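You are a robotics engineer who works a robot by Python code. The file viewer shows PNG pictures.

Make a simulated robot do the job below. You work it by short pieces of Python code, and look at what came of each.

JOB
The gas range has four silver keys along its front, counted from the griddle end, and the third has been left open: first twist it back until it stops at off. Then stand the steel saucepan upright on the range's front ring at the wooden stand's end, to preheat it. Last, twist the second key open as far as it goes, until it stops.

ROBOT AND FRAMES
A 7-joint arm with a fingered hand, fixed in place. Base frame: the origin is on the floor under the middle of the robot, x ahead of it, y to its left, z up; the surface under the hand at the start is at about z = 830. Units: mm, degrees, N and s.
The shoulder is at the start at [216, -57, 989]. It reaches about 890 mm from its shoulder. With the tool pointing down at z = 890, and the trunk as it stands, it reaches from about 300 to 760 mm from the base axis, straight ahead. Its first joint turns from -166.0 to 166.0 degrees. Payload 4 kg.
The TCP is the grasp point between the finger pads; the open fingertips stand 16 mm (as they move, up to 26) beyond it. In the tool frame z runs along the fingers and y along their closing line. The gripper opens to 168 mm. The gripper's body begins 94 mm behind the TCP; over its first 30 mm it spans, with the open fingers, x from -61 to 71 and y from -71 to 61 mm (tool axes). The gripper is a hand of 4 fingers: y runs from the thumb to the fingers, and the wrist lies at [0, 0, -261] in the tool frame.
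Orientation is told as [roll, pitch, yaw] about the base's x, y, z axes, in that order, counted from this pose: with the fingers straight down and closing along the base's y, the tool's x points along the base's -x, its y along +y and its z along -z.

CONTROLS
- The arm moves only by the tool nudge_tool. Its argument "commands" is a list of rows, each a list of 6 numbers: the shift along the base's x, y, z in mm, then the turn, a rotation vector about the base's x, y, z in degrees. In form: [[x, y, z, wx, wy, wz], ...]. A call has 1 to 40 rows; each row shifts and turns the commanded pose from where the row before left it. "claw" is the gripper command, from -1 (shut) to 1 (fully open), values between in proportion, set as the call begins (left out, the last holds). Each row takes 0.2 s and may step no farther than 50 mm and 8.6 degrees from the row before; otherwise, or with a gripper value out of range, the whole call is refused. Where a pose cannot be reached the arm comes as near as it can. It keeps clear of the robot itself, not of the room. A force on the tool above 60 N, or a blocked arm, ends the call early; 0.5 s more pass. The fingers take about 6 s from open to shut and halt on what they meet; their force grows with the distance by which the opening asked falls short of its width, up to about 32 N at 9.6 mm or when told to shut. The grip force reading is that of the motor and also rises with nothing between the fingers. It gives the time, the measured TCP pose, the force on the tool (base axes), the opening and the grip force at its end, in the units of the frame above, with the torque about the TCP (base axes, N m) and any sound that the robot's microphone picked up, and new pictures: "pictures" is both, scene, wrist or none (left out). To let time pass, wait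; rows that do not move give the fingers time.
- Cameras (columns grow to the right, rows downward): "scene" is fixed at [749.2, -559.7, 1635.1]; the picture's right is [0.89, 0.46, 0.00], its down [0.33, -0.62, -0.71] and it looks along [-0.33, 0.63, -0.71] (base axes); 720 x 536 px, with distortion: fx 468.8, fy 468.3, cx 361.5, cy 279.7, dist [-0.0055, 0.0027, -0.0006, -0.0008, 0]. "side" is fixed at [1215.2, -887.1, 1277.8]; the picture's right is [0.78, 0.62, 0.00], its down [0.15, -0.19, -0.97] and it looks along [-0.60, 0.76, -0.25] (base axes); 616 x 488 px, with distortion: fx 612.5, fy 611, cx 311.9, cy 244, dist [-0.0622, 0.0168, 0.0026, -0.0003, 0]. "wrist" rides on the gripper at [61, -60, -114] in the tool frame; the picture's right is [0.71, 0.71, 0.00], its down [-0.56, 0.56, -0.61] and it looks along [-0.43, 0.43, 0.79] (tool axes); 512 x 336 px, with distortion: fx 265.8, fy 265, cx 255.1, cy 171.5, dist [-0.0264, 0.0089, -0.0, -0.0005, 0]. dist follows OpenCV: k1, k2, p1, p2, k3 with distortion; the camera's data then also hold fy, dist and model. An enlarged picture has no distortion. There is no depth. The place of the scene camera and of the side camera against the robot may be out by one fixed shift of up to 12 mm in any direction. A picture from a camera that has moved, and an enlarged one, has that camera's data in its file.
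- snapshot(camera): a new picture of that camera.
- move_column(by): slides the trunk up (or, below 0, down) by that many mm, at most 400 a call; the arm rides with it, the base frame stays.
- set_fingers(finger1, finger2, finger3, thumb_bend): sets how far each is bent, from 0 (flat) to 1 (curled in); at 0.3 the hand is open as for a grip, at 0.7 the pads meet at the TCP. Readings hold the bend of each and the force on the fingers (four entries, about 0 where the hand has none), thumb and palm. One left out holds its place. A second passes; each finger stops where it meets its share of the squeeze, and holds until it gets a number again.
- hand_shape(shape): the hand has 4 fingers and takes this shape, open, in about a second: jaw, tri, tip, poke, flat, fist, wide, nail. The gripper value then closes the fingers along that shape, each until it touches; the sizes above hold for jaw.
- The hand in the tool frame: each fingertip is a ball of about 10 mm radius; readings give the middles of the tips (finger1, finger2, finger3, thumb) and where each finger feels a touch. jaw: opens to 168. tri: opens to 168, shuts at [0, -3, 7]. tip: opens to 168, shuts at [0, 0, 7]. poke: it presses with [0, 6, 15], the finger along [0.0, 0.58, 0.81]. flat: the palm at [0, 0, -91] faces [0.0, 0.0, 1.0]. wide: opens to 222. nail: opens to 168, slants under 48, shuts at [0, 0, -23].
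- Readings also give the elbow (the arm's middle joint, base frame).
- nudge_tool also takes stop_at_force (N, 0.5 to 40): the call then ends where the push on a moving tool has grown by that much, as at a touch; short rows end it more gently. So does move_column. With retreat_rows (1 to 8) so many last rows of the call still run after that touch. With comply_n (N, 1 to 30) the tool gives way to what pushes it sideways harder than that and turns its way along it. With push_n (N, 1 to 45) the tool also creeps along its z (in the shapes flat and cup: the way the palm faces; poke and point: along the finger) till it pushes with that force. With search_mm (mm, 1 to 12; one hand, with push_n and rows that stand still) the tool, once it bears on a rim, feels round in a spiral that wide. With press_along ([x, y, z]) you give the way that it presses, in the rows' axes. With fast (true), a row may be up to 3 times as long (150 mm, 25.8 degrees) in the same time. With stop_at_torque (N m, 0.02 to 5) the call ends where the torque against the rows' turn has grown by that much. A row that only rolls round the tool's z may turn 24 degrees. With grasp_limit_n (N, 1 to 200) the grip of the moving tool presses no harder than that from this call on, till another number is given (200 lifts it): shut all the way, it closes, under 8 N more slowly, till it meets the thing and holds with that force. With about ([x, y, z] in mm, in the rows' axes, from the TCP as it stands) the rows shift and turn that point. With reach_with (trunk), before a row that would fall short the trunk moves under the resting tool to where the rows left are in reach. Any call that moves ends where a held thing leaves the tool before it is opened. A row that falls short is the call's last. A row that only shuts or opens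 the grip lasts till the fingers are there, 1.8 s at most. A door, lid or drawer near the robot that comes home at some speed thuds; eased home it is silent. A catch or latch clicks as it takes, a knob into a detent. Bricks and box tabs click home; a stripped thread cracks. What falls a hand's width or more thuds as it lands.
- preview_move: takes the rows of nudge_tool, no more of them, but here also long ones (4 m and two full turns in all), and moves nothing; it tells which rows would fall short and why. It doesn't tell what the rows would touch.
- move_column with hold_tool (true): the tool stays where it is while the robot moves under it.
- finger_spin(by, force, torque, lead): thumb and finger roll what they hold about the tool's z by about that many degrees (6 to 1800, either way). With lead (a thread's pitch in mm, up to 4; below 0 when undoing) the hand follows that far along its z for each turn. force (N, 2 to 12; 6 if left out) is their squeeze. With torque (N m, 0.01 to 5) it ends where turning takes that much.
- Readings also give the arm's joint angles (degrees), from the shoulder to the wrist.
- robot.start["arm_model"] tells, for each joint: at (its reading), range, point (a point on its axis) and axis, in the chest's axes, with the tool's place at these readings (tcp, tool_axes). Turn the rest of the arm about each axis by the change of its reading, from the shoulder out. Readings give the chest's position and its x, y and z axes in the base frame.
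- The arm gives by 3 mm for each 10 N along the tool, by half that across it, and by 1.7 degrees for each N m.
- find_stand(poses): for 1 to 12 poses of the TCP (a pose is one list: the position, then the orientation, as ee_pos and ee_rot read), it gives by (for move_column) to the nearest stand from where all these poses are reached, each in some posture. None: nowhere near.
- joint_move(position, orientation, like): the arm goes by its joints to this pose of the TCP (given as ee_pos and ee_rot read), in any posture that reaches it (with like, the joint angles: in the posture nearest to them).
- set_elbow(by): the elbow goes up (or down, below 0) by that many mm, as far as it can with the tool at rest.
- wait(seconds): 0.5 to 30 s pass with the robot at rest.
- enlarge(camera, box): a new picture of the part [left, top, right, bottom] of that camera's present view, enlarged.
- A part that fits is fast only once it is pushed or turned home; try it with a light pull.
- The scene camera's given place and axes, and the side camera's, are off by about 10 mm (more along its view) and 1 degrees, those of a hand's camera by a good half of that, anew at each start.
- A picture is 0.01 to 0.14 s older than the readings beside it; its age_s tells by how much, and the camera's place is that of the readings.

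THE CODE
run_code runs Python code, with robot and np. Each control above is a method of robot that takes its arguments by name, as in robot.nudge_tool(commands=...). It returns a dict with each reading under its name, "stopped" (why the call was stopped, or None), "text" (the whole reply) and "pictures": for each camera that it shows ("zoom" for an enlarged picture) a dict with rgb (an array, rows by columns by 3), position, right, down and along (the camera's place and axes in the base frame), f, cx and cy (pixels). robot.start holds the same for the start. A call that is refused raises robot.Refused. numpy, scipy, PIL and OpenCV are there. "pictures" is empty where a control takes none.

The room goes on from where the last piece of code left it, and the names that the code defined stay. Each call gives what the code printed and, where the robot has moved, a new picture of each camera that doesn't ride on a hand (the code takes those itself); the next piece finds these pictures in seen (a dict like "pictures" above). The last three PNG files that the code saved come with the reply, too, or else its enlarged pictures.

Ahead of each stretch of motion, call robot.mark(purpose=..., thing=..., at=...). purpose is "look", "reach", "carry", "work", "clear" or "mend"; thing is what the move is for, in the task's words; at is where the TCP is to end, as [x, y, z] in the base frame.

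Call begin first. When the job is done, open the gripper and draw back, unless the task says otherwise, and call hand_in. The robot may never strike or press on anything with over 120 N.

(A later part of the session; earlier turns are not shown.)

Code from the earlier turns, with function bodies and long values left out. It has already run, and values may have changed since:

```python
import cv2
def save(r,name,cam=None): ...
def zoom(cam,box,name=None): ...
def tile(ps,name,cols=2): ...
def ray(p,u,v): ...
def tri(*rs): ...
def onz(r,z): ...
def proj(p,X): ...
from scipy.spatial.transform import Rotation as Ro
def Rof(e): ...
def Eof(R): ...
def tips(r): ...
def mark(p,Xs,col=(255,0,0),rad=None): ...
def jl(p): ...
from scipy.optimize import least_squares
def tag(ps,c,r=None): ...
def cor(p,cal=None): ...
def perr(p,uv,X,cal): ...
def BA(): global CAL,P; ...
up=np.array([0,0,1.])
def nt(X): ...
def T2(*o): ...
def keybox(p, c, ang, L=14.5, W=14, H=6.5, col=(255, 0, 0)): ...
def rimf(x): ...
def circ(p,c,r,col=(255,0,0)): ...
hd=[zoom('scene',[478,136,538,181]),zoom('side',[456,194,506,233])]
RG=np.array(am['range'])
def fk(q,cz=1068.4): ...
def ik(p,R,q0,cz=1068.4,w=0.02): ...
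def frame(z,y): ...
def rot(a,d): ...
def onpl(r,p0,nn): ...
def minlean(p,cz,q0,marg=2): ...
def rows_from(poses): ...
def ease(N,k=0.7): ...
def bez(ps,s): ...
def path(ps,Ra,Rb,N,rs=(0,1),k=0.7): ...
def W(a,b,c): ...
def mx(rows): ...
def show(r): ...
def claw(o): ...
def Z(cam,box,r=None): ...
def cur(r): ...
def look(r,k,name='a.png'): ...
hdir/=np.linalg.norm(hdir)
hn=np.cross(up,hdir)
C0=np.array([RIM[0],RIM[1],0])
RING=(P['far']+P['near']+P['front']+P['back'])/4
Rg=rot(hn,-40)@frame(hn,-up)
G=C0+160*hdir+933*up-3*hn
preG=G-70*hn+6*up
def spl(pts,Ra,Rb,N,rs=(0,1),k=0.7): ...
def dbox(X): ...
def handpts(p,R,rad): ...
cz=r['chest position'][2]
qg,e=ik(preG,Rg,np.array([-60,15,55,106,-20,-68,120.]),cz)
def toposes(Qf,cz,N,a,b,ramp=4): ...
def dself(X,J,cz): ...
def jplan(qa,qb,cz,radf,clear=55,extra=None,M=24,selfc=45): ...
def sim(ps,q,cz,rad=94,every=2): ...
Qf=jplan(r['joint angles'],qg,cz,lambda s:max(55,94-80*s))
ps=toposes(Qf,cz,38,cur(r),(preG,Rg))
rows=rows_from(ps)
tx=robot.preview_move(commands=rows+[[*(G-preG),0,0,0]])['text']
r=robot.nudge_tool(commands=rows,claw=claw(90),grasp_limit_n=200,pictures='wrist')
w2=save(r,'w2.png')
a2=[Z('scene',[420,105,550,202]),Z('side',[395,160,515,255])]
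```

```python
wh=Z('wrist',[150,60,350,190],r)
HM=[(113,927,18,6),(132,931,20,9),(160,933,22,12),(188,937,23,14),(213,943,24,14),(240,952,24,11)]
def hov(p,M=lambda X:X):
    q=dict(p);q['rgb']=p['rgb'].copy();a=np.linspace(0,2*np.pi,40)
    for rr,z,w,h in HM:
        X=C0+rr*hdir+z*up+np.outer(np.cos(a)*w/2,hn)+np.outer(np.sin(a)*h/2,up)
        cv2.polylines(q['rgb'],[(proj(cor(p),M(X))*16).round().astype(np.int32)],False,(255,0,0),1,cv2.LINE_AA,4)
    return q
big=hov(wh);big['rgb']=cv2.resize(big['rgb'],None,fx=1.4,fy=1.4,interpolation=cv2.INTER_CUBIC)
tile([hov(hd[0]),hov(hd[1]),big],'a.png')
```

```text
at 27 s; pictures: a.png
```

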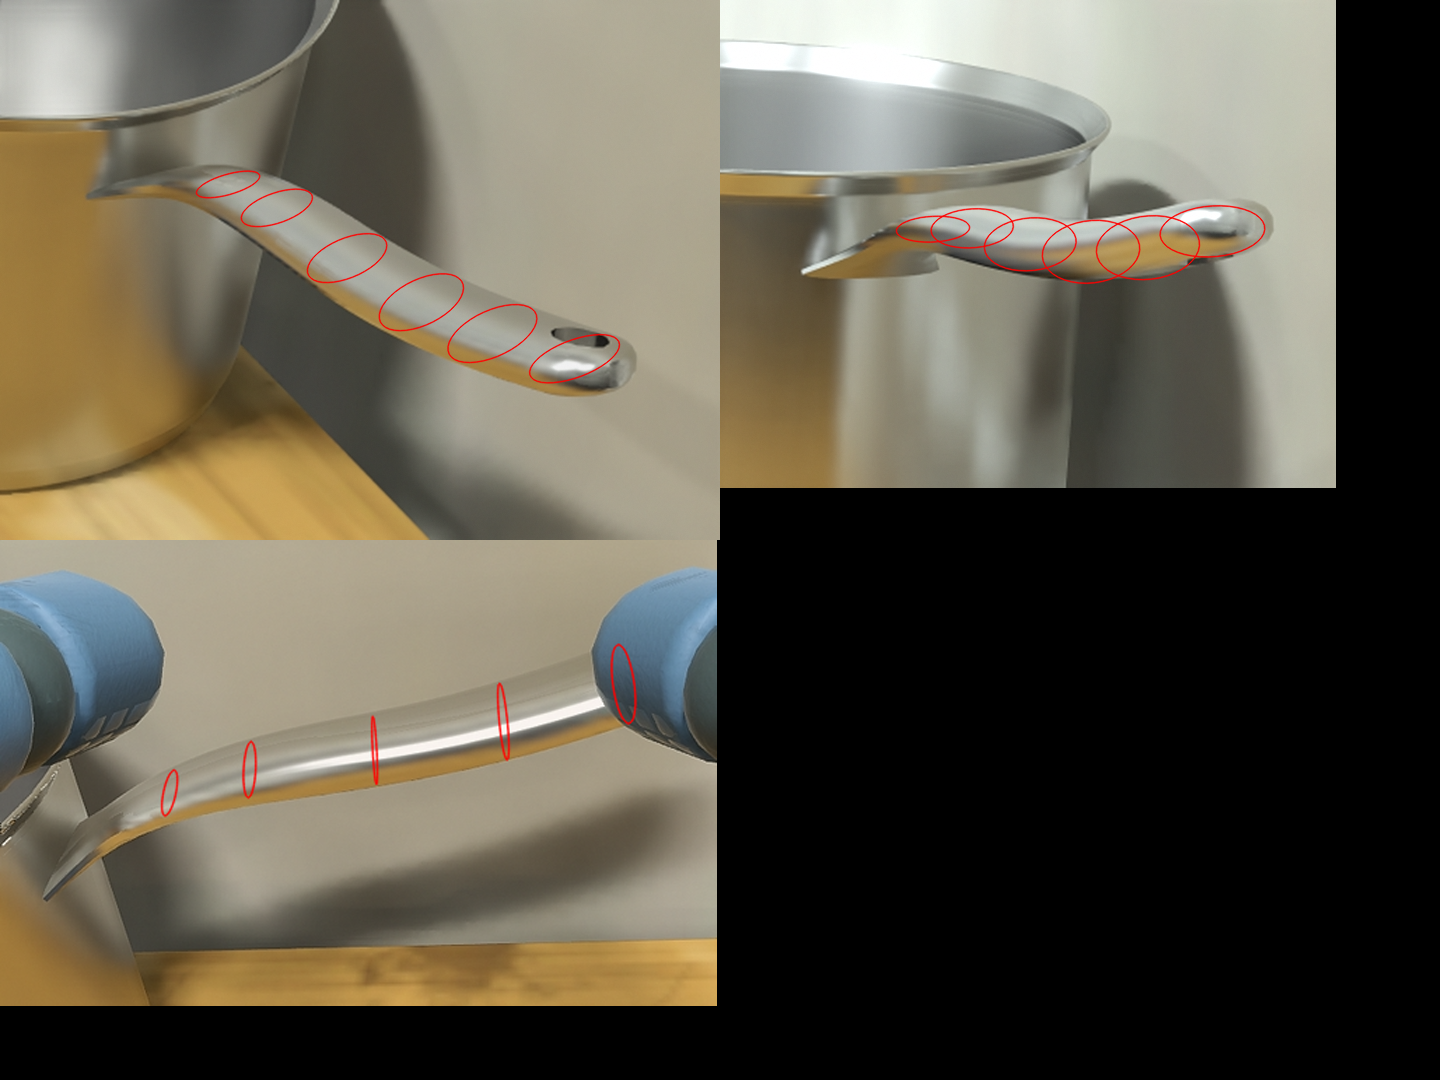

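```python
Rg=rot(hn,-36)@frame(hn,-up)
G=C0+155*hdir+932.8*up-2.5*hn
p,R=cur(r);p=(p+preG)/2
r=robot.nudge_tool(commands=rows_from(path([p,G-35*hn,G],R,Rg,7)));show(r);print(np.array(r['ee_pos'])-G)
def lookp(r,name='a.png',X=None,s=1):
    o=[]
    for cam in('scene','side'):
        ref=dict(seen[cam]);ref['cam']=cam;u,v=proj(cor(ref),r['ee_pos'] if X is None else X)[0].round().astype(int).tolist()
        o.append(Z(cam,[u-int(60*s),v-int(45*s),u+int(60*s),v+int(45*s)]))
    o.append(Z('wrist',[130,90,380,255],r));tile(o,name);return o
a=lookp(r)
```

```text
{'stopped': None, 'clock': 28.3, 'ee_pos': [566.8, 672.8, 933.5], 'ee_rot': [-89.7, 36.3, 140.2], 'force': [-0.8, -0.4, 0.3], 'wrist_torque': [0.0, -0.03, 0.0], 'opening': 89.5, 'grip_force': 0.0, 'bend': [0.49, 0.49, 0.48, 0.49], 'finger forces': [0.0, 0.1, 0.0, 0.0, 0.1, 0.1], 'fingertips': [[53.6, -0.4, 7.7], [-0.6, 54.6, 6.1], [-55.1, -0.7, 7.3], [-0.3, -54.0, 6.8]], 'joint angles': [-73.3, 27.6, 61.8, 86.7, -8.2, -58.1, 136.7], 'chest position': [-0.8, -0.2, 1067.5]}
  extra {"joints allow a turn about the tool's z of": [40.0, -340.0]}
[ 0.7 -0.1  0.7]
at 28 s; pictures: scene, side, a.png
```

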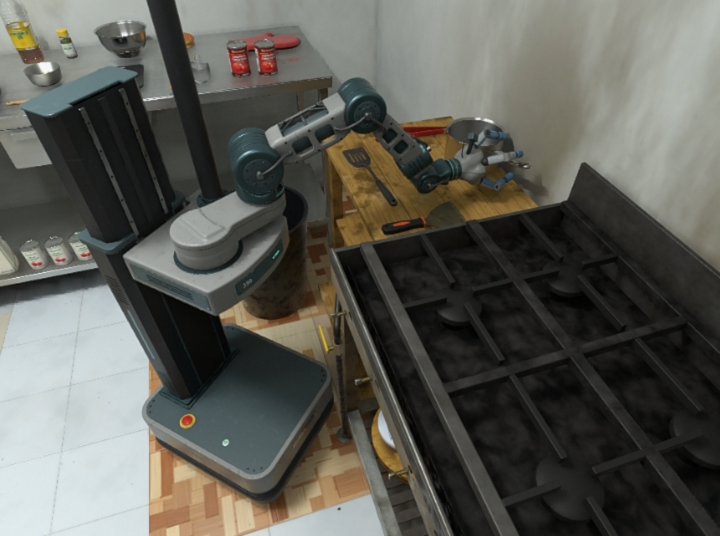

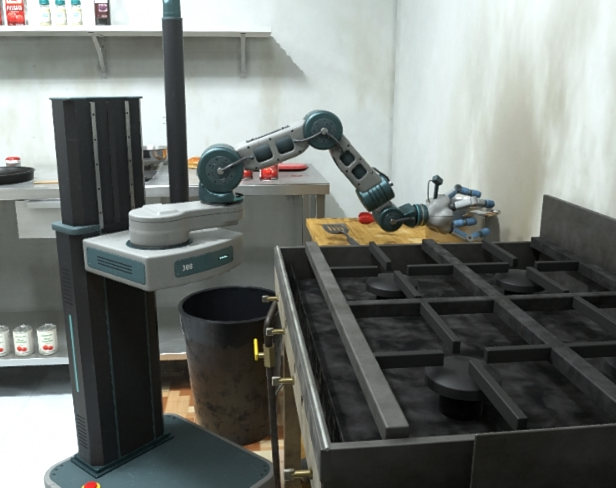

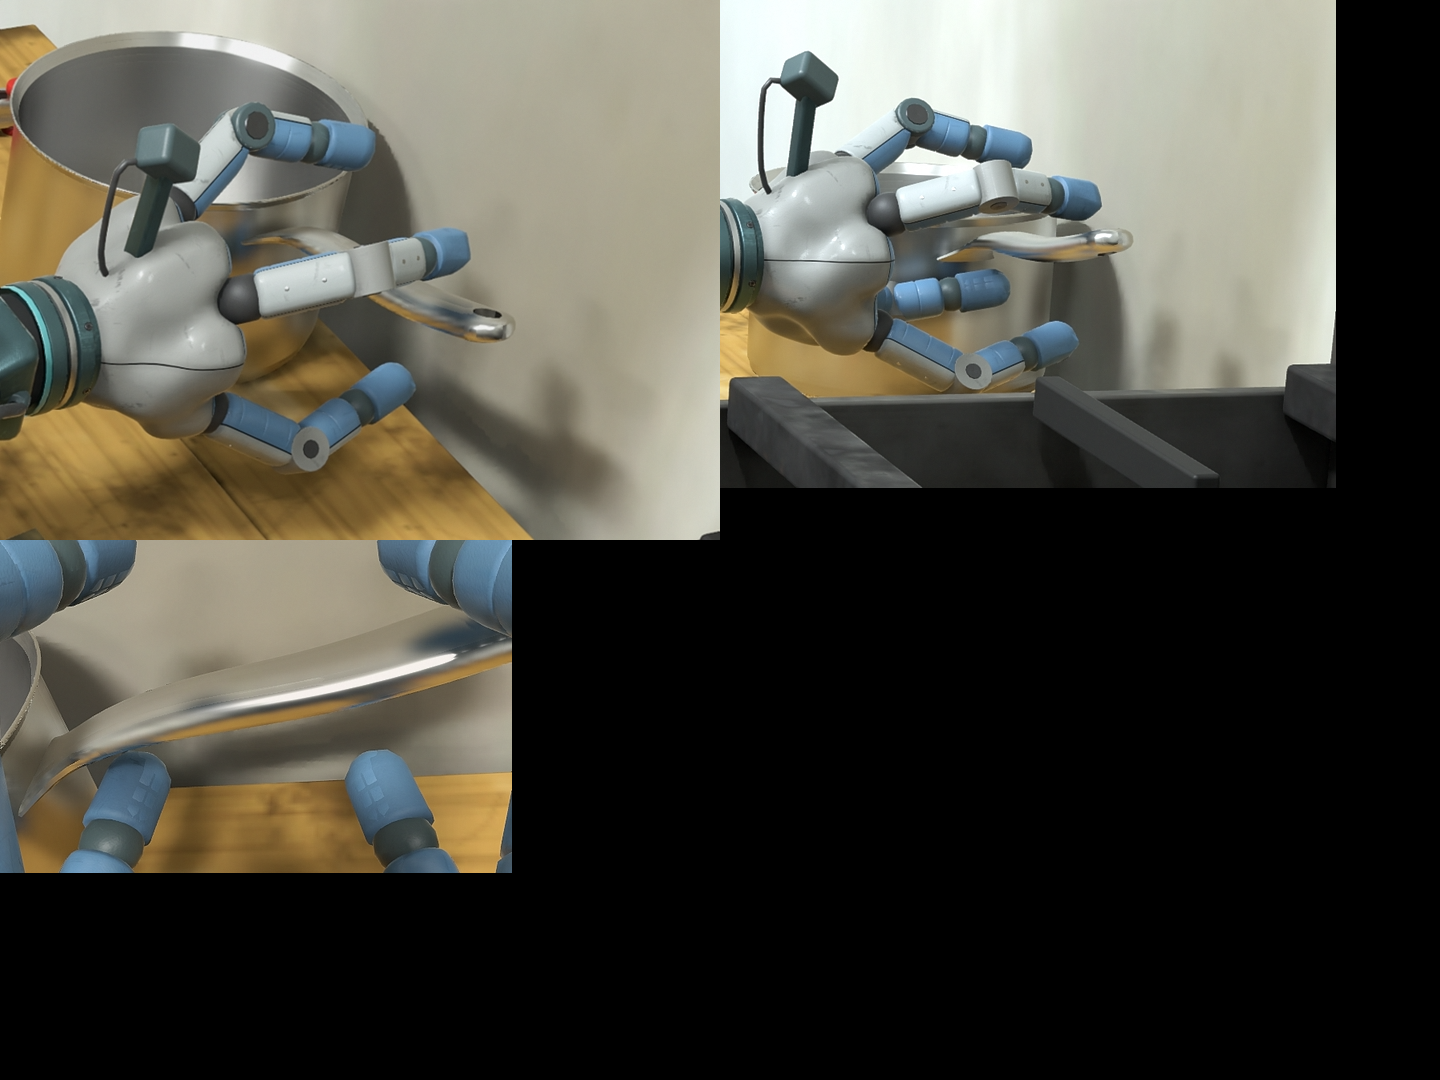

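```python
r=robot.nudge_tool(commands=[[0]*6]*16,claw=-1);show(r)
a=lookp(r,X=C0+80*hdir+900*up)
```

```text
{'stopped': None, 'clock': 35.8, 'ee_pos': [566.9, 672.8, 932.9], 'ee_rot': [-90.2, 37.2, 139.8], 'force': [2.4, 0.4, -0.1], 'wrist_torque': [-0.33, -0.47, -0.08], 'opening': 18.1, 'grip_force': 31.8, 'bend': [0.65, 0.67, 0.62, 0.67], 'finger forces': [37.5, 35.8, 31.0, 0.0, 28.4, 0.1], 'fingertips': [[16.8, 0.1, 9.9], [-0.4, 16.1, 5.7], [-26.7, 0.7, 5.6], [0.2, -11.9, 3.9]], 'joint angles': [-73.5, 27.6, 62.3, 86.3, -7.6, -58.5, 136.3], 'chest position': [-0.6, -0.2, 1067.5]}
  extra {'mean force': [1.33, -0.57, 0.78], 'touch': [[14.1, 5.5, 8.7], [2.9, 11.6, 5.1], [-23.2, -4.7, 4.9], [-2.6, -7.2, 3.5]], "joints allow a turn about the tool's z of": [40.0, -340.0]}
at 36 s; pictures: scene, side, a.png
```

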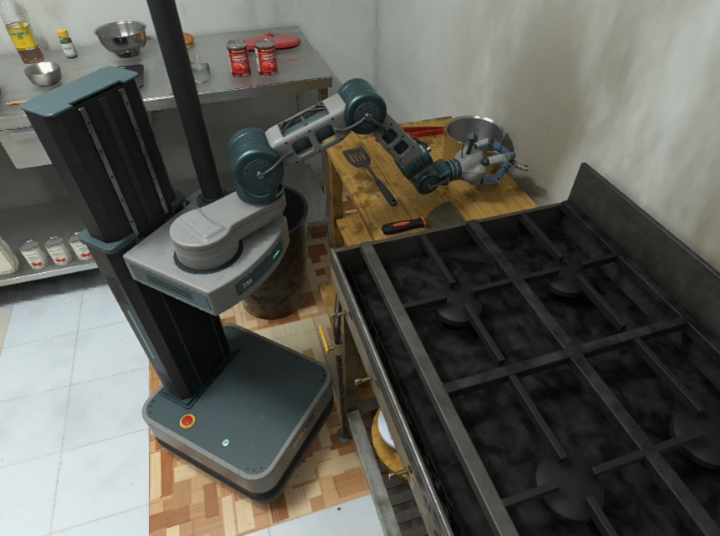

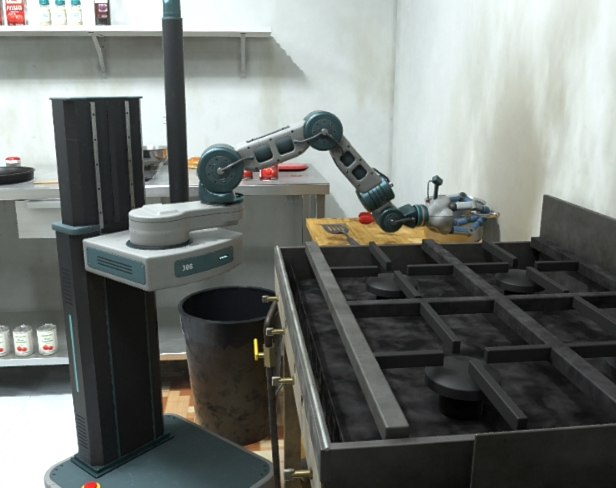

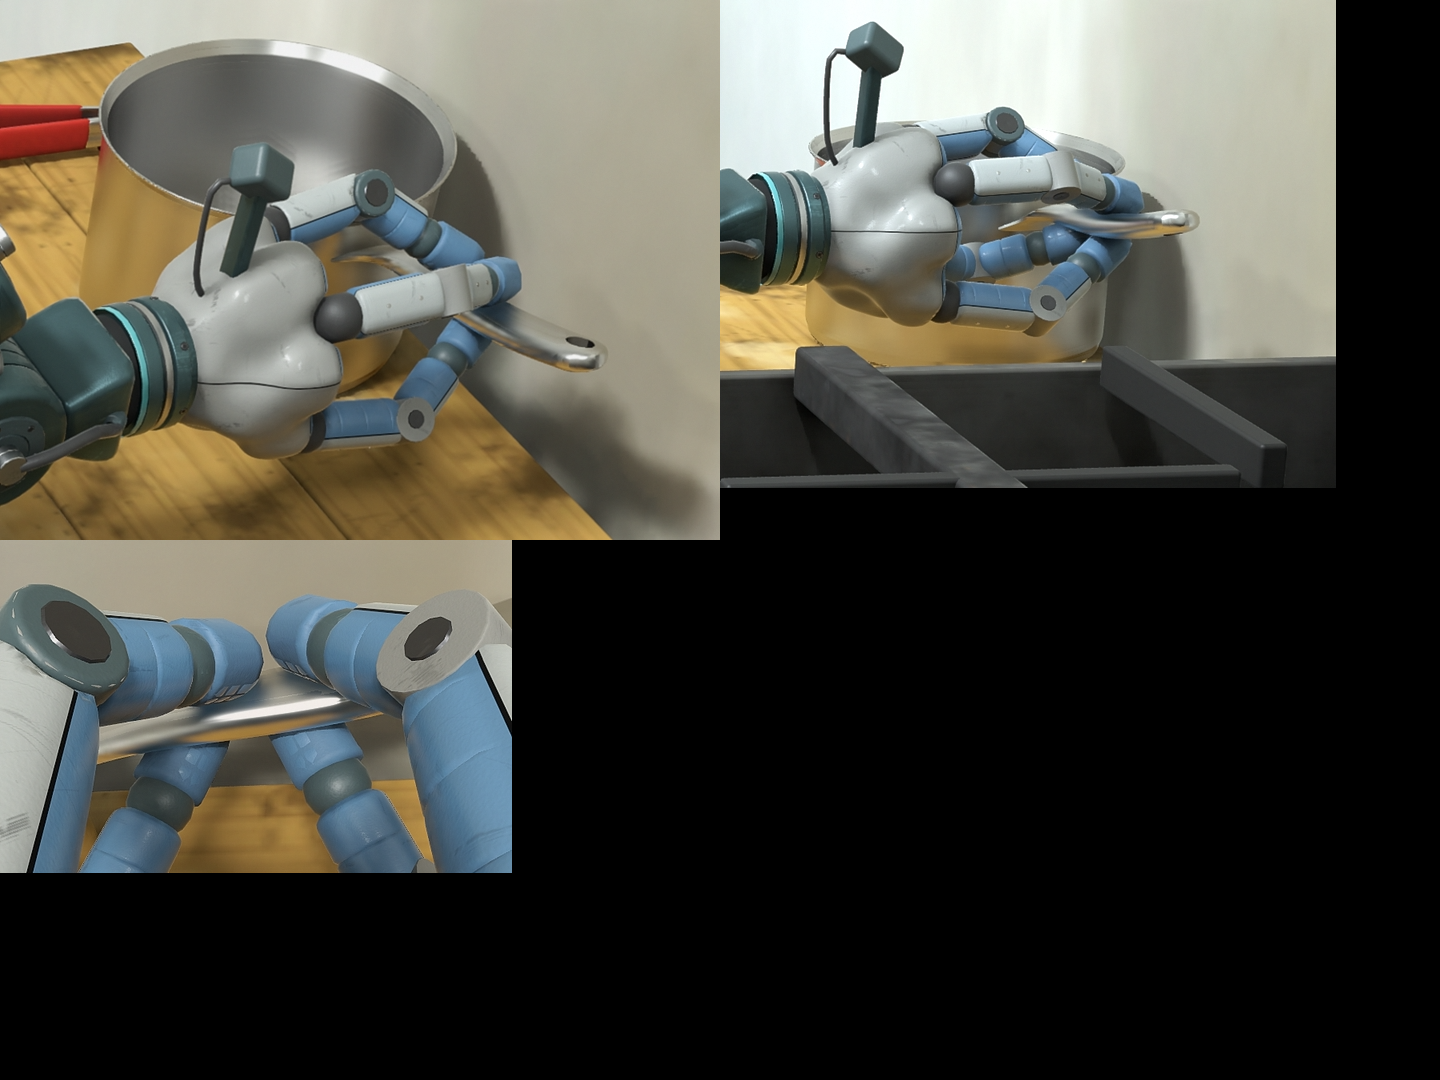

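```python
YAW=-25
hd2=rot(up,YAW)@hdir;hn2=rot(up,YAW)@hn
PL=np.array([RING[0],RING[1],0])+155*hd2-2.5*hn2+(RING[2]+932.8-824)*up
robot.mark(purpose='carry',thing='steel saucepan',at=[float(x) for x in PL])
r=robot.nudge_tool(commands=[[*(dz*up-dn*hn),0,0,0] for dz,dn in((3,0),(6,1),(9,2),(11,4),(11,5),(8,5))]);show(r)
a=lookp(r,X=C0+80*hdir+940*up-17*hn)
```

```text
{'stopped': None, 'clock': 37.7, 'ee_pos': [556.4, 661.2, 980.6], 'ee_rot': [-89.7, 36.5, 140.1], 'force': [0.1, 0.3, -6.7], 'wrist_torque': [-0.55, -0.63, 0.01], 'opening': 17.9, 'grip_force': 31.9, 'bend': [0.65, 0.67, 0.62, 0.67], 'finger forces': [41.1, 36.7, 35.5, 0.1, 25.4, 0.0], 'fingertips': [[16.8, 0.1, 9.9], [-0.4, 16.1, 5.7], [-26.7, 0.7, 5.6], [0.2, -11.9, 3.9]], 'joint angles': [-74.9, 29.9, 51.6, 95.5, -8.9, -56.5, 136.1], 'chest position': [1.1, 0.7, 1067.7]}
  extra {'touch': [[15.2, 5.0, 8.8], [3.7, 11.9, 4.5], [-23.0, -5.1, 4.5], [-3.2, -6.9, 2.9]], "joints allow a turn about the tool's z of": [40.0, -340.0]}
at 38 s; pictures: scene, side, a.png
```

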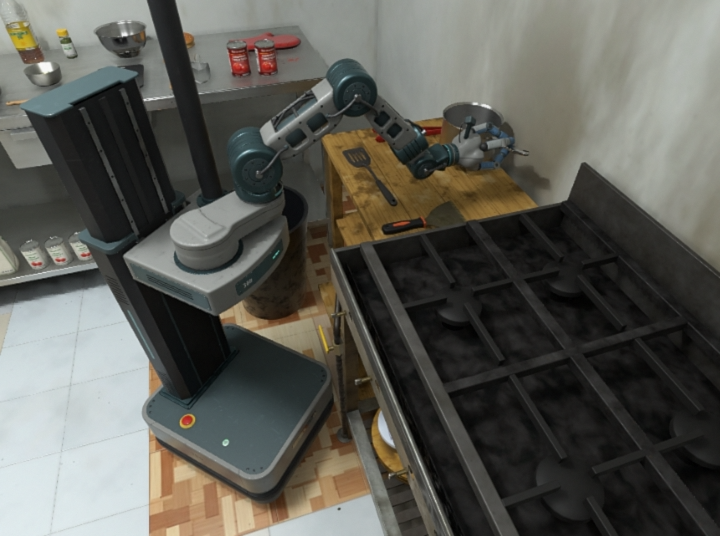

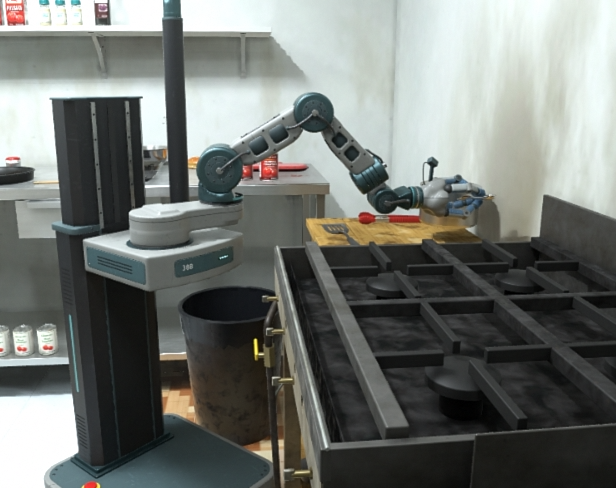

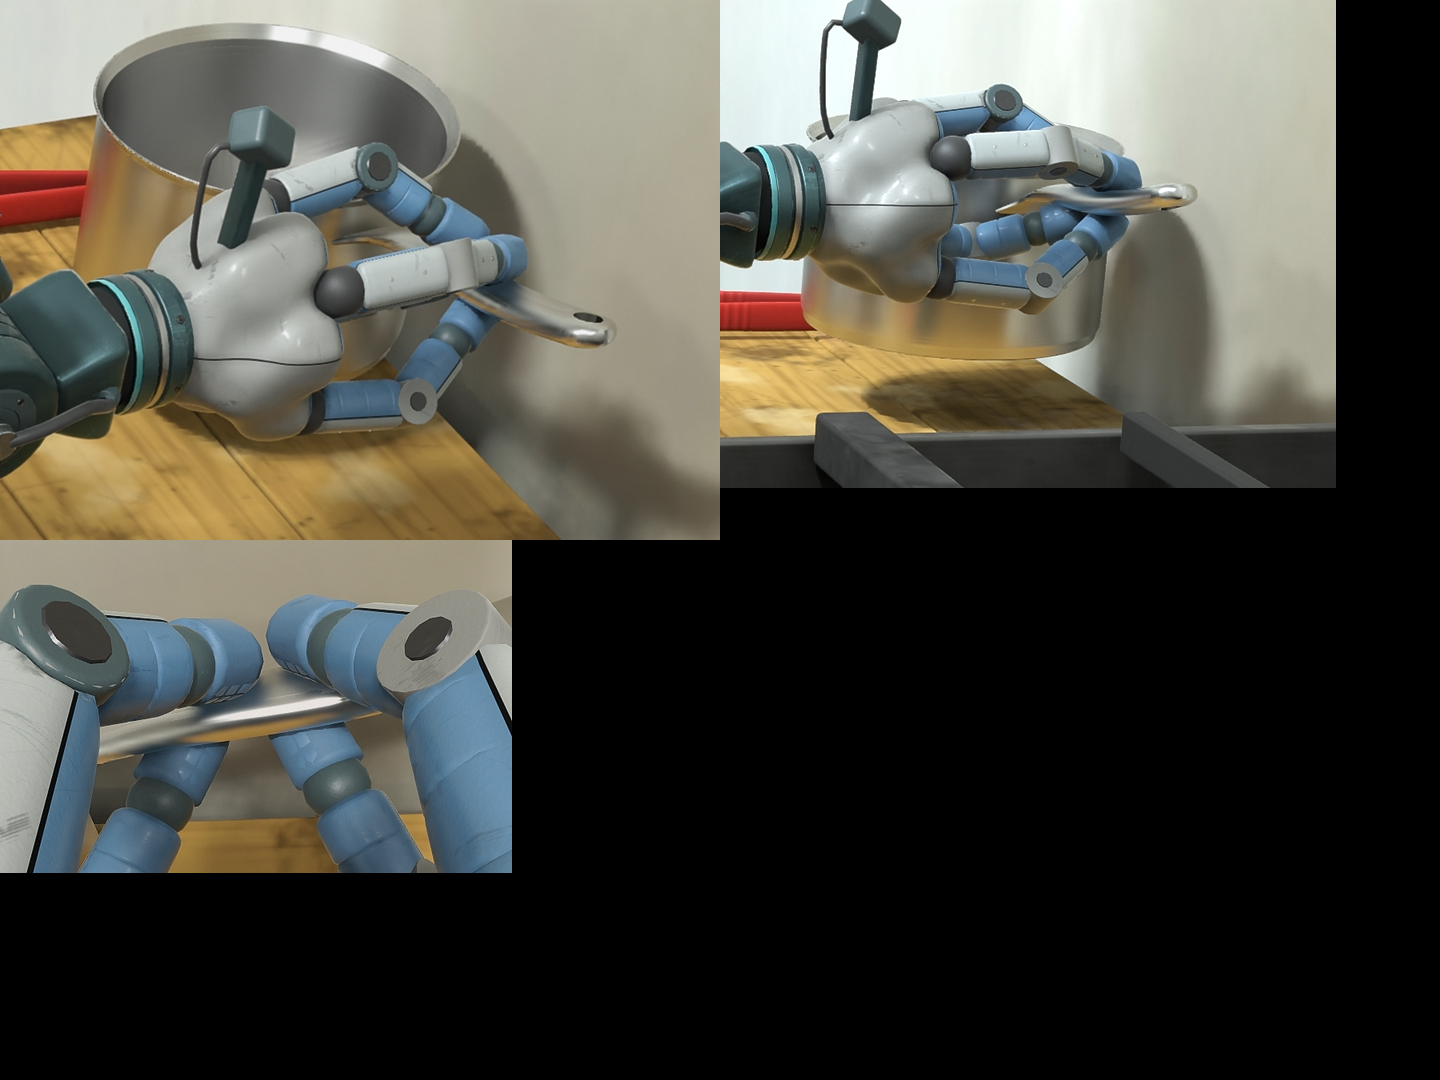

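```python
p,R=cur(r);cz=r['chest position'][2]
for YAW in(-10,-25,-40):
    hd2=rot(up,YAW)@hdir;hn2=rot(up,YAW)@hn
    PL=np.array([RING[0],RING[1],0])+155*hd2-2.5*hn2+(RING[2]+932.8-824)*up
    ps=path([p,p+110*up-50*hn,PL+W(60,150,75),PL+W(0,0,60),PL+25*up],R,rot(up,YAW)@R,30,k=0.85)
    ex=[(PL,ps[-1][1]),(PL-45*hn2,ps[-1][1])]
    print(YAW);sim(ps+ex,r['joint angles'],cz,rad=50,every=4);rows=rows_from(ps+ex);print(mx(rows[:-2]))
    print(robot.preview_move(commands=rows)['text'].split('\n')[0])
```

```text
-10
0 [861.   74.1 980.6] [-74.6  29.8  51.7  95.4  -9.2 -56.6 135.8] 0.0 hand 61 self 414 arm [144, 254, 129, 67]
4 [ 844.9   64.2 1005.4] [-74.8  31.3  45.4 101.7 -10.4 -56.4 134.8] 0.0 hand 78 self 394 arm [145, 274, 143, 92]
8 [ 792.4   -1.4 1044.6] [-63.3  28.4  31.  120.6 -26.  -58.7 120.8] 0.0 hand 107 self 325 arm [114, 298, 131, 94]
12 [ 704.1 -141.8 1074.8] [-24.5   5.2  19.8 140.7 -56.4 -57.   91.8] 0.0 hand 92 self 241 arm [62, 311, 124, 85]
16 [ 611.3 -307.9 1085.9] [  8.2  -3.7  22.3 140.7 -75.4 -38.9  75.8] 0.0 hand 103 self 225 arm [110, 314, 115, 96]
20 [ 547.4 -432.6 1080.5] [ 21.8  -0.   30.  128.1 -79.6 -23.5  77.6] 0.0 hand 98 self 247 arm [142, 311, 126, 92]
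24 [ 520.1 -490.5 1067.2] [ 25.8   2.   36.5 119.1 -80.8 -19.   79.5] 0.0 hand 85 self 266 arm [152, 301, 130, 86]
28 [ 514.6 -503.4 1055.2] [ 26.5   2.4  39.5 117.4 -81.2 -19.1  78.2] 0.0 hand 73 self 270 arm [154, 293, 124, 76]
32 [ 469.6 -499.8 1027.3] [ 40.7 -11.4  44.3 120.4 -84.  -20.   69.9] 0.0 hand 45 self 260 arm [193, 297, 137, 77]
(np.float64(48.9), np.float64(0.5))
every row is in reach
-25
0 [861.   74.1 980.6] [-74.6  29.8  51.7  95.4  -9.2 -56.6 135.8] 0.0 hand 61 self 414 arm [144, 254, 129, 67]
4 [ 844.1   64.4 1005.4] [-76.6  32.5  45.5 101.4  -7.8 -56.4 136.9] 0.0 hand 79 self 396 arm [149, 276, 149, 92]
8 [ 785.9    0.1 1044.6] [-69.3  33.1  30.2 121.  -18.1 -59.8 127.7] 0.0 hand 112 self 325 arm [130, 306, 144, 104]
12 [ 686.3 -137.5 1074.8] [-29.1   4.7  12.9 146.9 -40.4 -63.9 106. ] 0.0 hand 92 self 219 arm [61, 325, 138, 85]
16 [ 581.6 -300.8 1085.9] [ 38.8 -68.6  13.  137.  -12.7 -59.1 132.5] 0.0 hand 103 self 262 arm [188, 355, 161, 96]
20 [ 510.5 -423.8 1080.5] [ 66.4 -70.4  25.9 122.4 -44.6 -48.7 106.8] 0.0 hand 98 self 310 arm [264, 356, 163, 99]
24 [ 481.  -481.1 1067.2] [ 71.4 -67.4  31.8 117.1 -50.1 -46.4 102.5] 0.0 hand 85 self 325 arm [277, 349, 163, 97]
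28 [ 475.2 -494.  1055.2] [ 71.6 -67.1  33.7 117.1 -49.5 -49.  101.9] 0.0 hand 73 self 324 arm [277, 343, 156, 87]
32 [ 432.8 -478.9 1027.3] [ 82.7 -75.   39.7 118.5 -59.6 -51.2  90.3] 0.0 hand 45 self 275 arm [304, 340, 161, 93]
(np.float64(49.9), np.float64(1.2))
every row is in reach
-40
0 [861.   74.1 980.6] [-74.6  29.8  51.7  95.4  -9.2 -56.6 135.8] 0.0 hand 61 self 414 arm [144, 254, 129, 67]
4 [ 843.3   64.8 1005.4] [-78.3  33.8  45.7 100.9  -5.2 -56.2 139.2] 0.0 hand 81 self 398 arm [154, 279, 154, 92]
8 [ 780.1    3.3 1044.6] [-76.6  38.8  30.3 120.1  -9.  -59.8 135.7] 0.0 hand 114 self 330 arm [150, 314, 160, 115]
12 [ 670.1 -128.8 1074.8] [-58.2  53.1  20.7 147.  -69.7 -57.3  77.1] 0.1 hand 93 self 215 arm [102, 311, 110, 89]
16 [ 554.7 -286.2 1085.9] [-60.5  98.4  24.  143.  -84.  -23.4  67.8] 0.0 hand 103 self 199 arm [107, 312, 121, 96]
20 [ 477.2 -405.7 1080.5] [-55.2 108.7  31.2 127.9 -84.  -14.6  75.3] 0.0 hand 98 self 231 arm [95, 305, 151, 105]
24 [ 445.7 -462.  1067.2] [-50.3 107.3  35.4 123.2 -82.8 -17.   76. ] 0.0 hand 85 self 249 arm [85, 297, 154, 102]
28 [ 439.6 -474.7 1055.2] [-50.8 107.   37.4 123.5 -81.8 -21.6  74.2] 0.0 hand 73 self 256 arm [86, 291, 145, 90]
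32 [ 402.6 -449.2 1027.3] [-65.3 125.8  44.8 118.8 -84.  -18.7  71. ] 0.0 hand 45 self 228 arm [119, 280, 154, 92]
(np.float64(50.2), np.float64(1.9))
every row is in reach
at 38 s; pictures: scene, side
```

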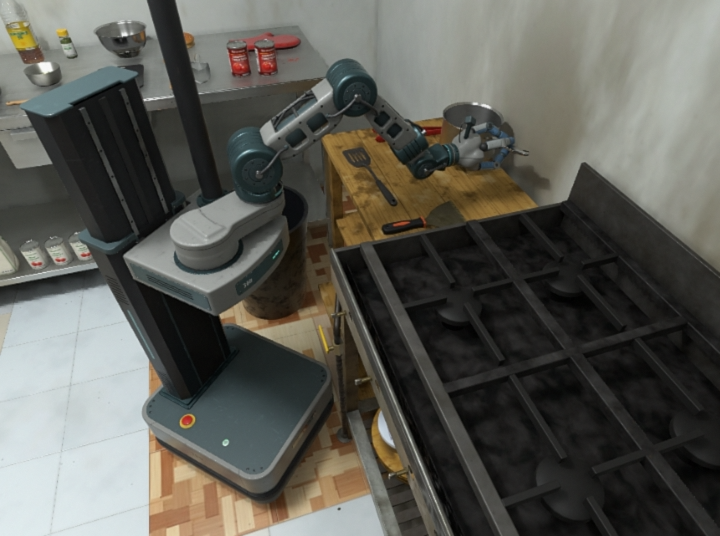

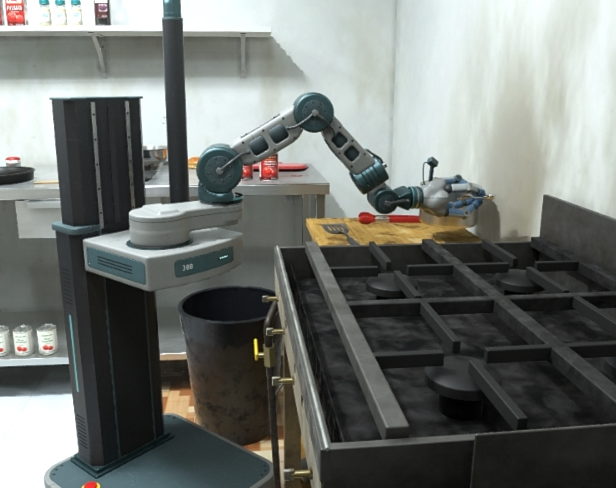

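```python
YAW=-17
hd2=rot(up,YAW)@hdir;hn2=rot(up,YAW)@hn
PL=np.array([RING[0],RING[1],0])+155*hd2-2.5*hn2+(RING[2]+932.8-824)*up
ps=path([p,p+110*up-40*hn,PL+W(90,140,70),PL+W(0,0,55),PL+22*up],R,rot(up,YAW)@R,36,rs=(0.35,0.95),k=0.85)
ex=[(PL,ps[-1][1]),(PL-45*hn2,ps[-1][1])]
sim(ps+ex,r['joint angles'],cz,rad=50,every=4);rows=rows_from(ps+ex);print(mx(rows[:-2]))
tx=robot.preview_move(commands=rows)['text'];print(tx)
if tx.startswith('every'):
    r=robot.nudge_tool(commands=rows[:-2]);show(r)
    a=lookp(r,X=RING+70*up+30*hd2,s=1.7);a3=a;r3=r
```

```text
0 [861.   74.1 980.6] [-74.6  29.8  51.7  95.4  -9.2 -56.6 135.8] 0.0 hand 61 self 414 arm [144, 254, 129, 67]
4 [851.3  68.4 999.5] [-74.3  30.4  47.2  99.6 -10.8 -56.1 134.4] 0.0 hand 71 self 401 arm [143, 268, 139, 86]
8 [ 819.    29.1 1031.1] [-67.3  29.1  37.1 112.2 -21.9 -57.1 124.8] 0.0 hand 103 self 357 arm [125, 286, 131, 100]
12 [ 756.9  -65.1 1060.3] [-43.4  17.6  26.2 130.3 -48.1 -56.7 100.4] 0.0 hand 86 self 282 arm [73, 297, 116, 75]
16 [ 675.2 -199.5 1077.9] [-14.1   6.6  23.  141.3 -72.  -47.   77.2] 0.0 hand 95 self 231 arm [71, 304, 110, 88]
20 [ 595.6 -333.9 1082.2] [  5.4   7.6  24.5 141.2 -80.4 -32.3  70.7] 0.0 hand 100 self 216 arm [104, 310, 109, 92]
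24 [ 537.5 -432.  1076.4] [ 15.7  10.5  29.1 134.2 -82.2 -23.5  71.9] 0.0 hand 94 self 227 arm [127, 313, 126, 90]
28 [ 506.9 -482.7 1065.7] [ 19.6  12.1  33.2 129.8 -82.8 -21.7  71.9] 0.0 hand 83 self 237 arm [136, 310, 134, 88]
32 [ 496.9 -498.9 1055.1] [ 20.4  12.7  35.6 129.5 -83.2 -23.1  69.8] 0.0 hand 73 self 239 arm [138, 305, 132, 81]
36 [ 495.7 -500.7 1049.3] [ 20.6  12.7  37.1 129.1 -83.7 -23.   68.6] 0.0 hand 67 self 240 arm [139, 300, 128, 77]
38 [ 451.7 -491.3 1027.3] [ 48.6 -23.8  41.8 129.1 -84.  -31.7  64.4] 0.0 hand 45 self 251 arm [215, 310, 147, 86]
(np.float64(41.3), np.float64(1.1))
every row is in reach
fingertips at the last pose, as now bent (base frame): [[681.0, -36.0, 1038.0], [676.0, -35.0, 1015.0], [659.0, -9.0, 1013.0], [665.0, -21.0, 1038.0]]
{'stopped': None, 'clock': 45.4, 'ee_pos': [703.8, -4.5, 1051.1], 'ee_rot': [-90.0, 36.2, 122.7], 'force': [-0.6, 0.6, -6.2], 'wrist_torque': [-0.69, -0.44, 0.0], 'opening': 17.4, 'grip_force': 31.8, 'bend': [0.65, 0.67, 0.62, 0.67], 'finger forces': [42.5, 38.9, 34.1, 0.0, 23.6, 0.0], 'fingertips': [[16.8, 0.1, 9.9], [-0.4, 16.1, 5.7], [-26.7, 0.7, 5.6], [0.2, -11.9, 3.9]], 'joint angles': [44.5, -25.4, 37.2, 123.2, -75.2, -35.7, 78.2], 'chest position': [-0.4, -0.4, 1067.8]}
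  extra {'touch': [[15.0, 5.0, 9.0], [2.8, 12.4, 4.5], [-22.9, -3.7, 5.4], [-3.0, -7.1, 2.6]], "joints allow a turn about the tool's z of": [100.0, -290.0]}
at 45 s; pictures: scene, side, a.png
```

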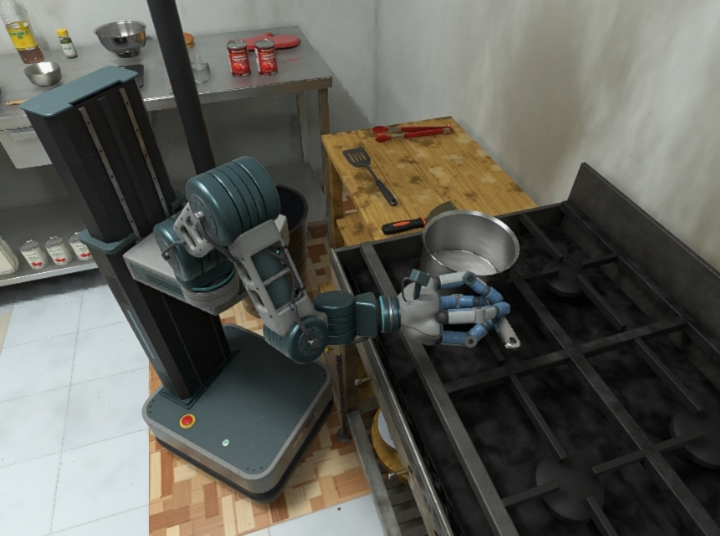

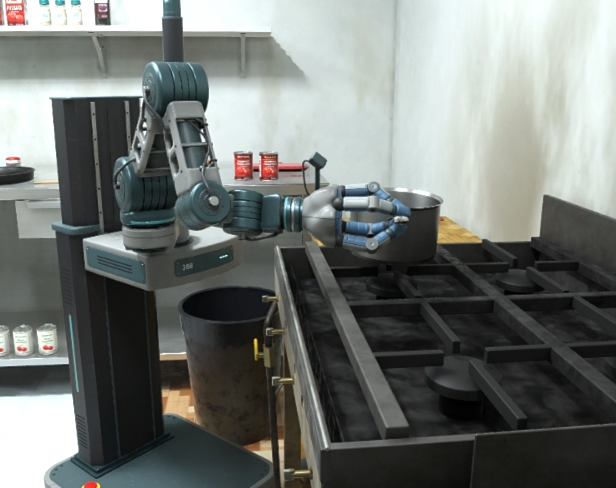

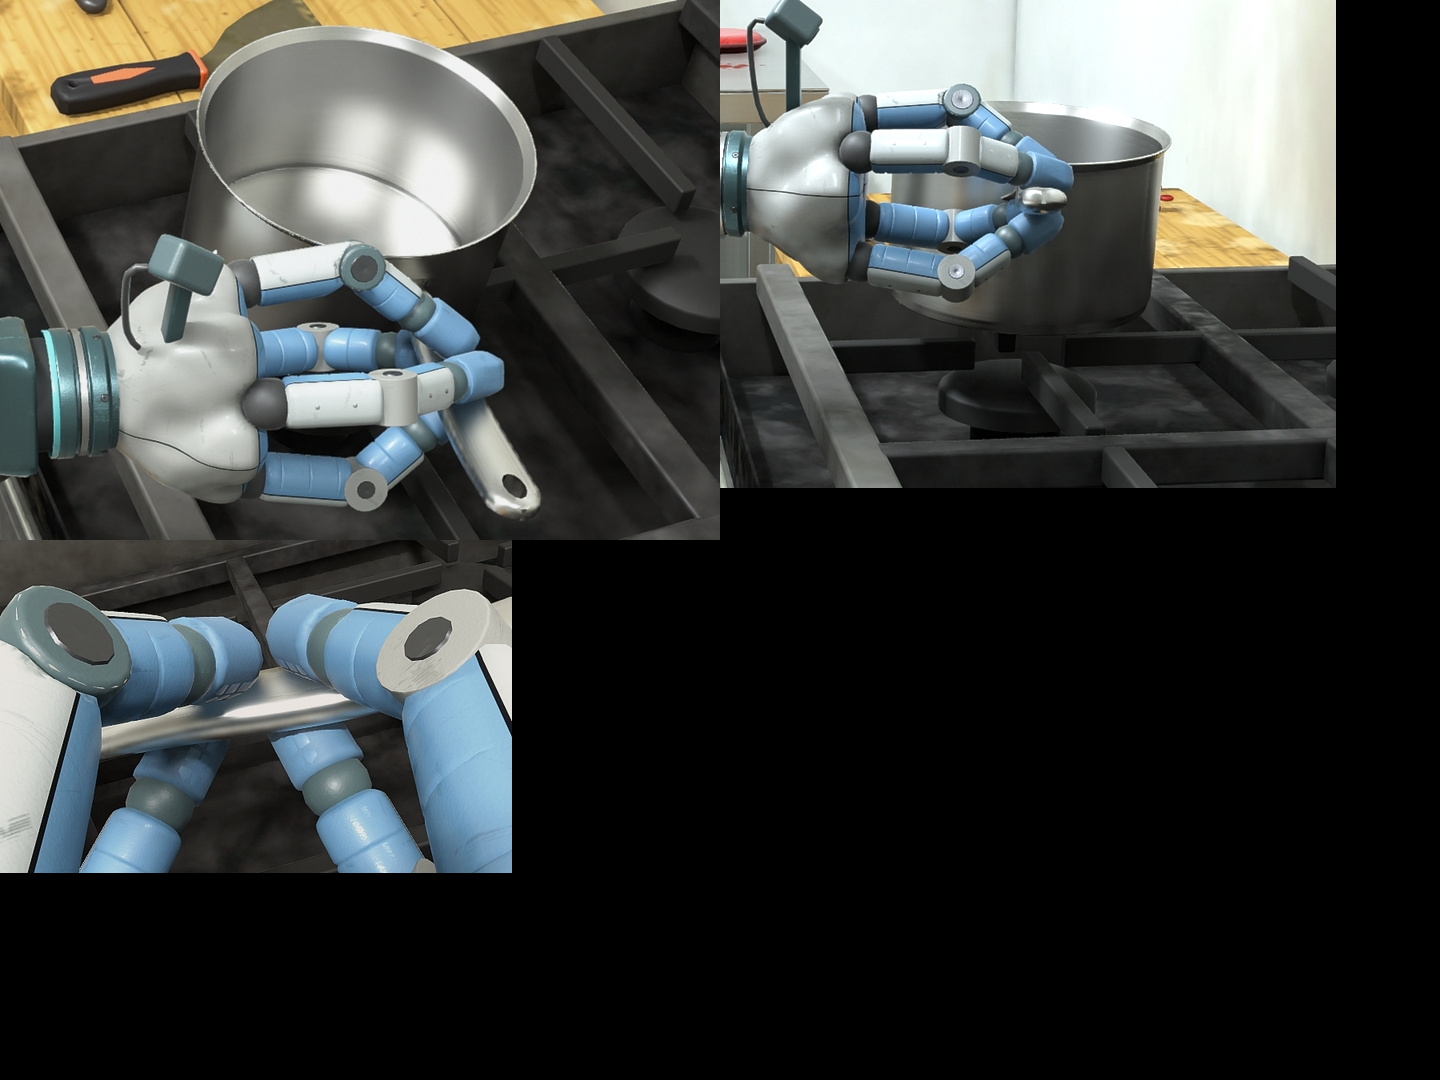

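```python
def fitrim(obs,x0,hole=None):
    a=np.linspace(0,2*np.pi,721)
    def Rm(x): return Ro.from_rotvec(x[3]*hd2+x[4]*hn2+x[5]*up,degrees=True).as_matrix()
    def ring(x,rr=89.7,dz=0): return x[:3]+np.stack([rr*np.cos(a),rr*np.sin(a),dz+0*a],1)@Rm(x).T
    def f(x):
        res=[0.01*x[5]]
        for p,uvs in obs:
            u=proj(cor(p),ring(x))
            for uv in uvs:
                i=np.linalg.norm(u[:-1]-uv,axis=1).argmin();d=u[i+1]-u[i];e=uv-u[i];res.append((d[0]*e[1]-d[1]*e[0])/np.linalg.norm(d))
        for p,uv in hole or []: res+=list(proj(cor(p),x[:3]+Rm(x)@(239.6*hd2+22.6*up))[0]-uv)
        return res
    s=least_squares(f,x0);print(s.x,s.fun)
    o=[]
    for p,_ in obs:
        q=dict(p);q['rgb']=p['rgb'].copy()
        for X in(ring(s.x),ring(s.x,84.5,-104)): cv2.polylines(q['rgb'],[(proj(cor(p),X)*16).round().astype(np.int32)],False,(255,0,0),1,cv2.LINE_AA,4)
        o.append(q)
    tile(o,'a.png');return s.x,Rm(s.x)
x,Rp=fitrim([(a3[0],[(197,115),(335,26),(537,165),(410,257),(240,49),(440,46),(505,96),(515,217),(470,247),(230,192),(290,236)]),(a3[1],[(451,142),(300,101),(380,108),(430,122),(360,165),(420,159)])],[*RING[:2],1052,0,0,0],[(a3[0],(515,486))])
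base=x[:3]+Rp@[0,0,-110.5];print(base,base-RING)
```

```text
[ 620.8  132.5 1056.    -1.4    3.2    0.1] [ 0.   0.2 -1.3  0.9 -2.4  0.   1.5 -1.7 -0.1 -0.  -0.7  0.6 -0.4 -0.9  0.5 -0.  -0.2  0.3 -0.1 -1.2]
[615.3 136.3 945.7] [-7.1  8.3 27.2]
at 45 s; pictures: a.png
```

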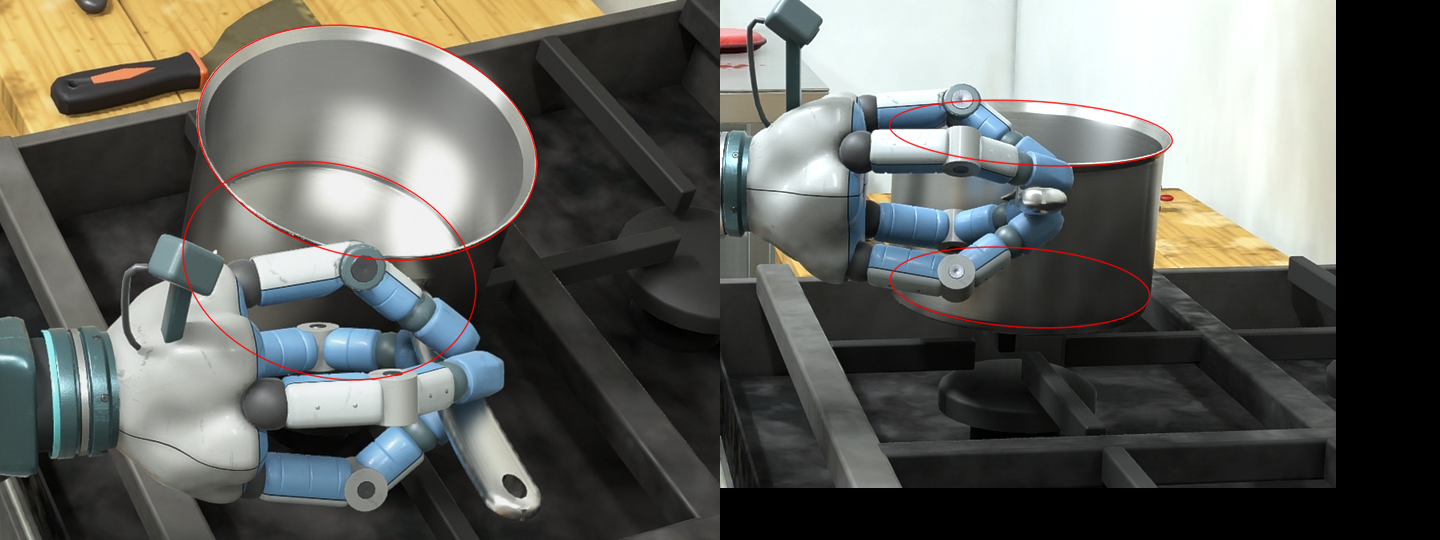

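```python
p,R=cur(r);Rc=Rp.T
pt=RING-Rc@(base-p);print(pt-p)
rows=rows_from(path([p,pt+6*up],R,Rc@R,5,k=0.3))+[[0,0,-1.2,0,0,0]]*10
r=robot.nudge_tool(commands=rows,stop_at_force=5);show(r);print(np.array(r['ee_pos'])-pt)
a=lookp(r,X=RING+70*up+30*hd2,s=1.7)
```

```text
[  1.4  -4.7 -18.2]
{'stopped': "stopped in row 15: the force on the tool changed by as much as was asked; the commanded pose now lies on the row's line, as far along as the tool got", 'clock': 49.0, 'ee_pos': [705.1, -10.2, 1030.9], 'ee_rot': [-92.0, 39.0, 121.4], 'force': [1.0, -2.0, -2.1], 'wrist_torque': [-0.47, -0.4, -0.04], 'opening': 17.2, 'grip_force': 32.2, 'bend': [0.65, 0.67, 0.63, 0.67], 'finger forces': [41.1, 39.8, 30.5, 0.0, 25.9, 0.1], 'fingertips': [[16.8, 0.1, 9.9], [-0.4, 16.1, 5.7], [-25.3, 0.6, 4.8], [0.2, -11.9, 3.9]], 'joint angles': [57.3, -43.0, 45.1, 113.9, -73.3, -40.3, 77.6], 'chest position': [0.4, -1.2, 1068.0]}
  extra {'touch': [[14.9, 4.8, 8.6], [3.2, 11.7, 5.4], [-22.1, -5.0, 5.4], [-2.4, -6.7, 2.3]], "joints allow a turn about the tool's z of": [100.0, -290.0], 'stopped in row 15': "the force on the tool changed by as much as was asked; the commanded pose now lies on the row's line, as far along as the tool got"}
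[-0.1 -1.  -2. ]
at 49 s; pictures: scene, side, a.png
```

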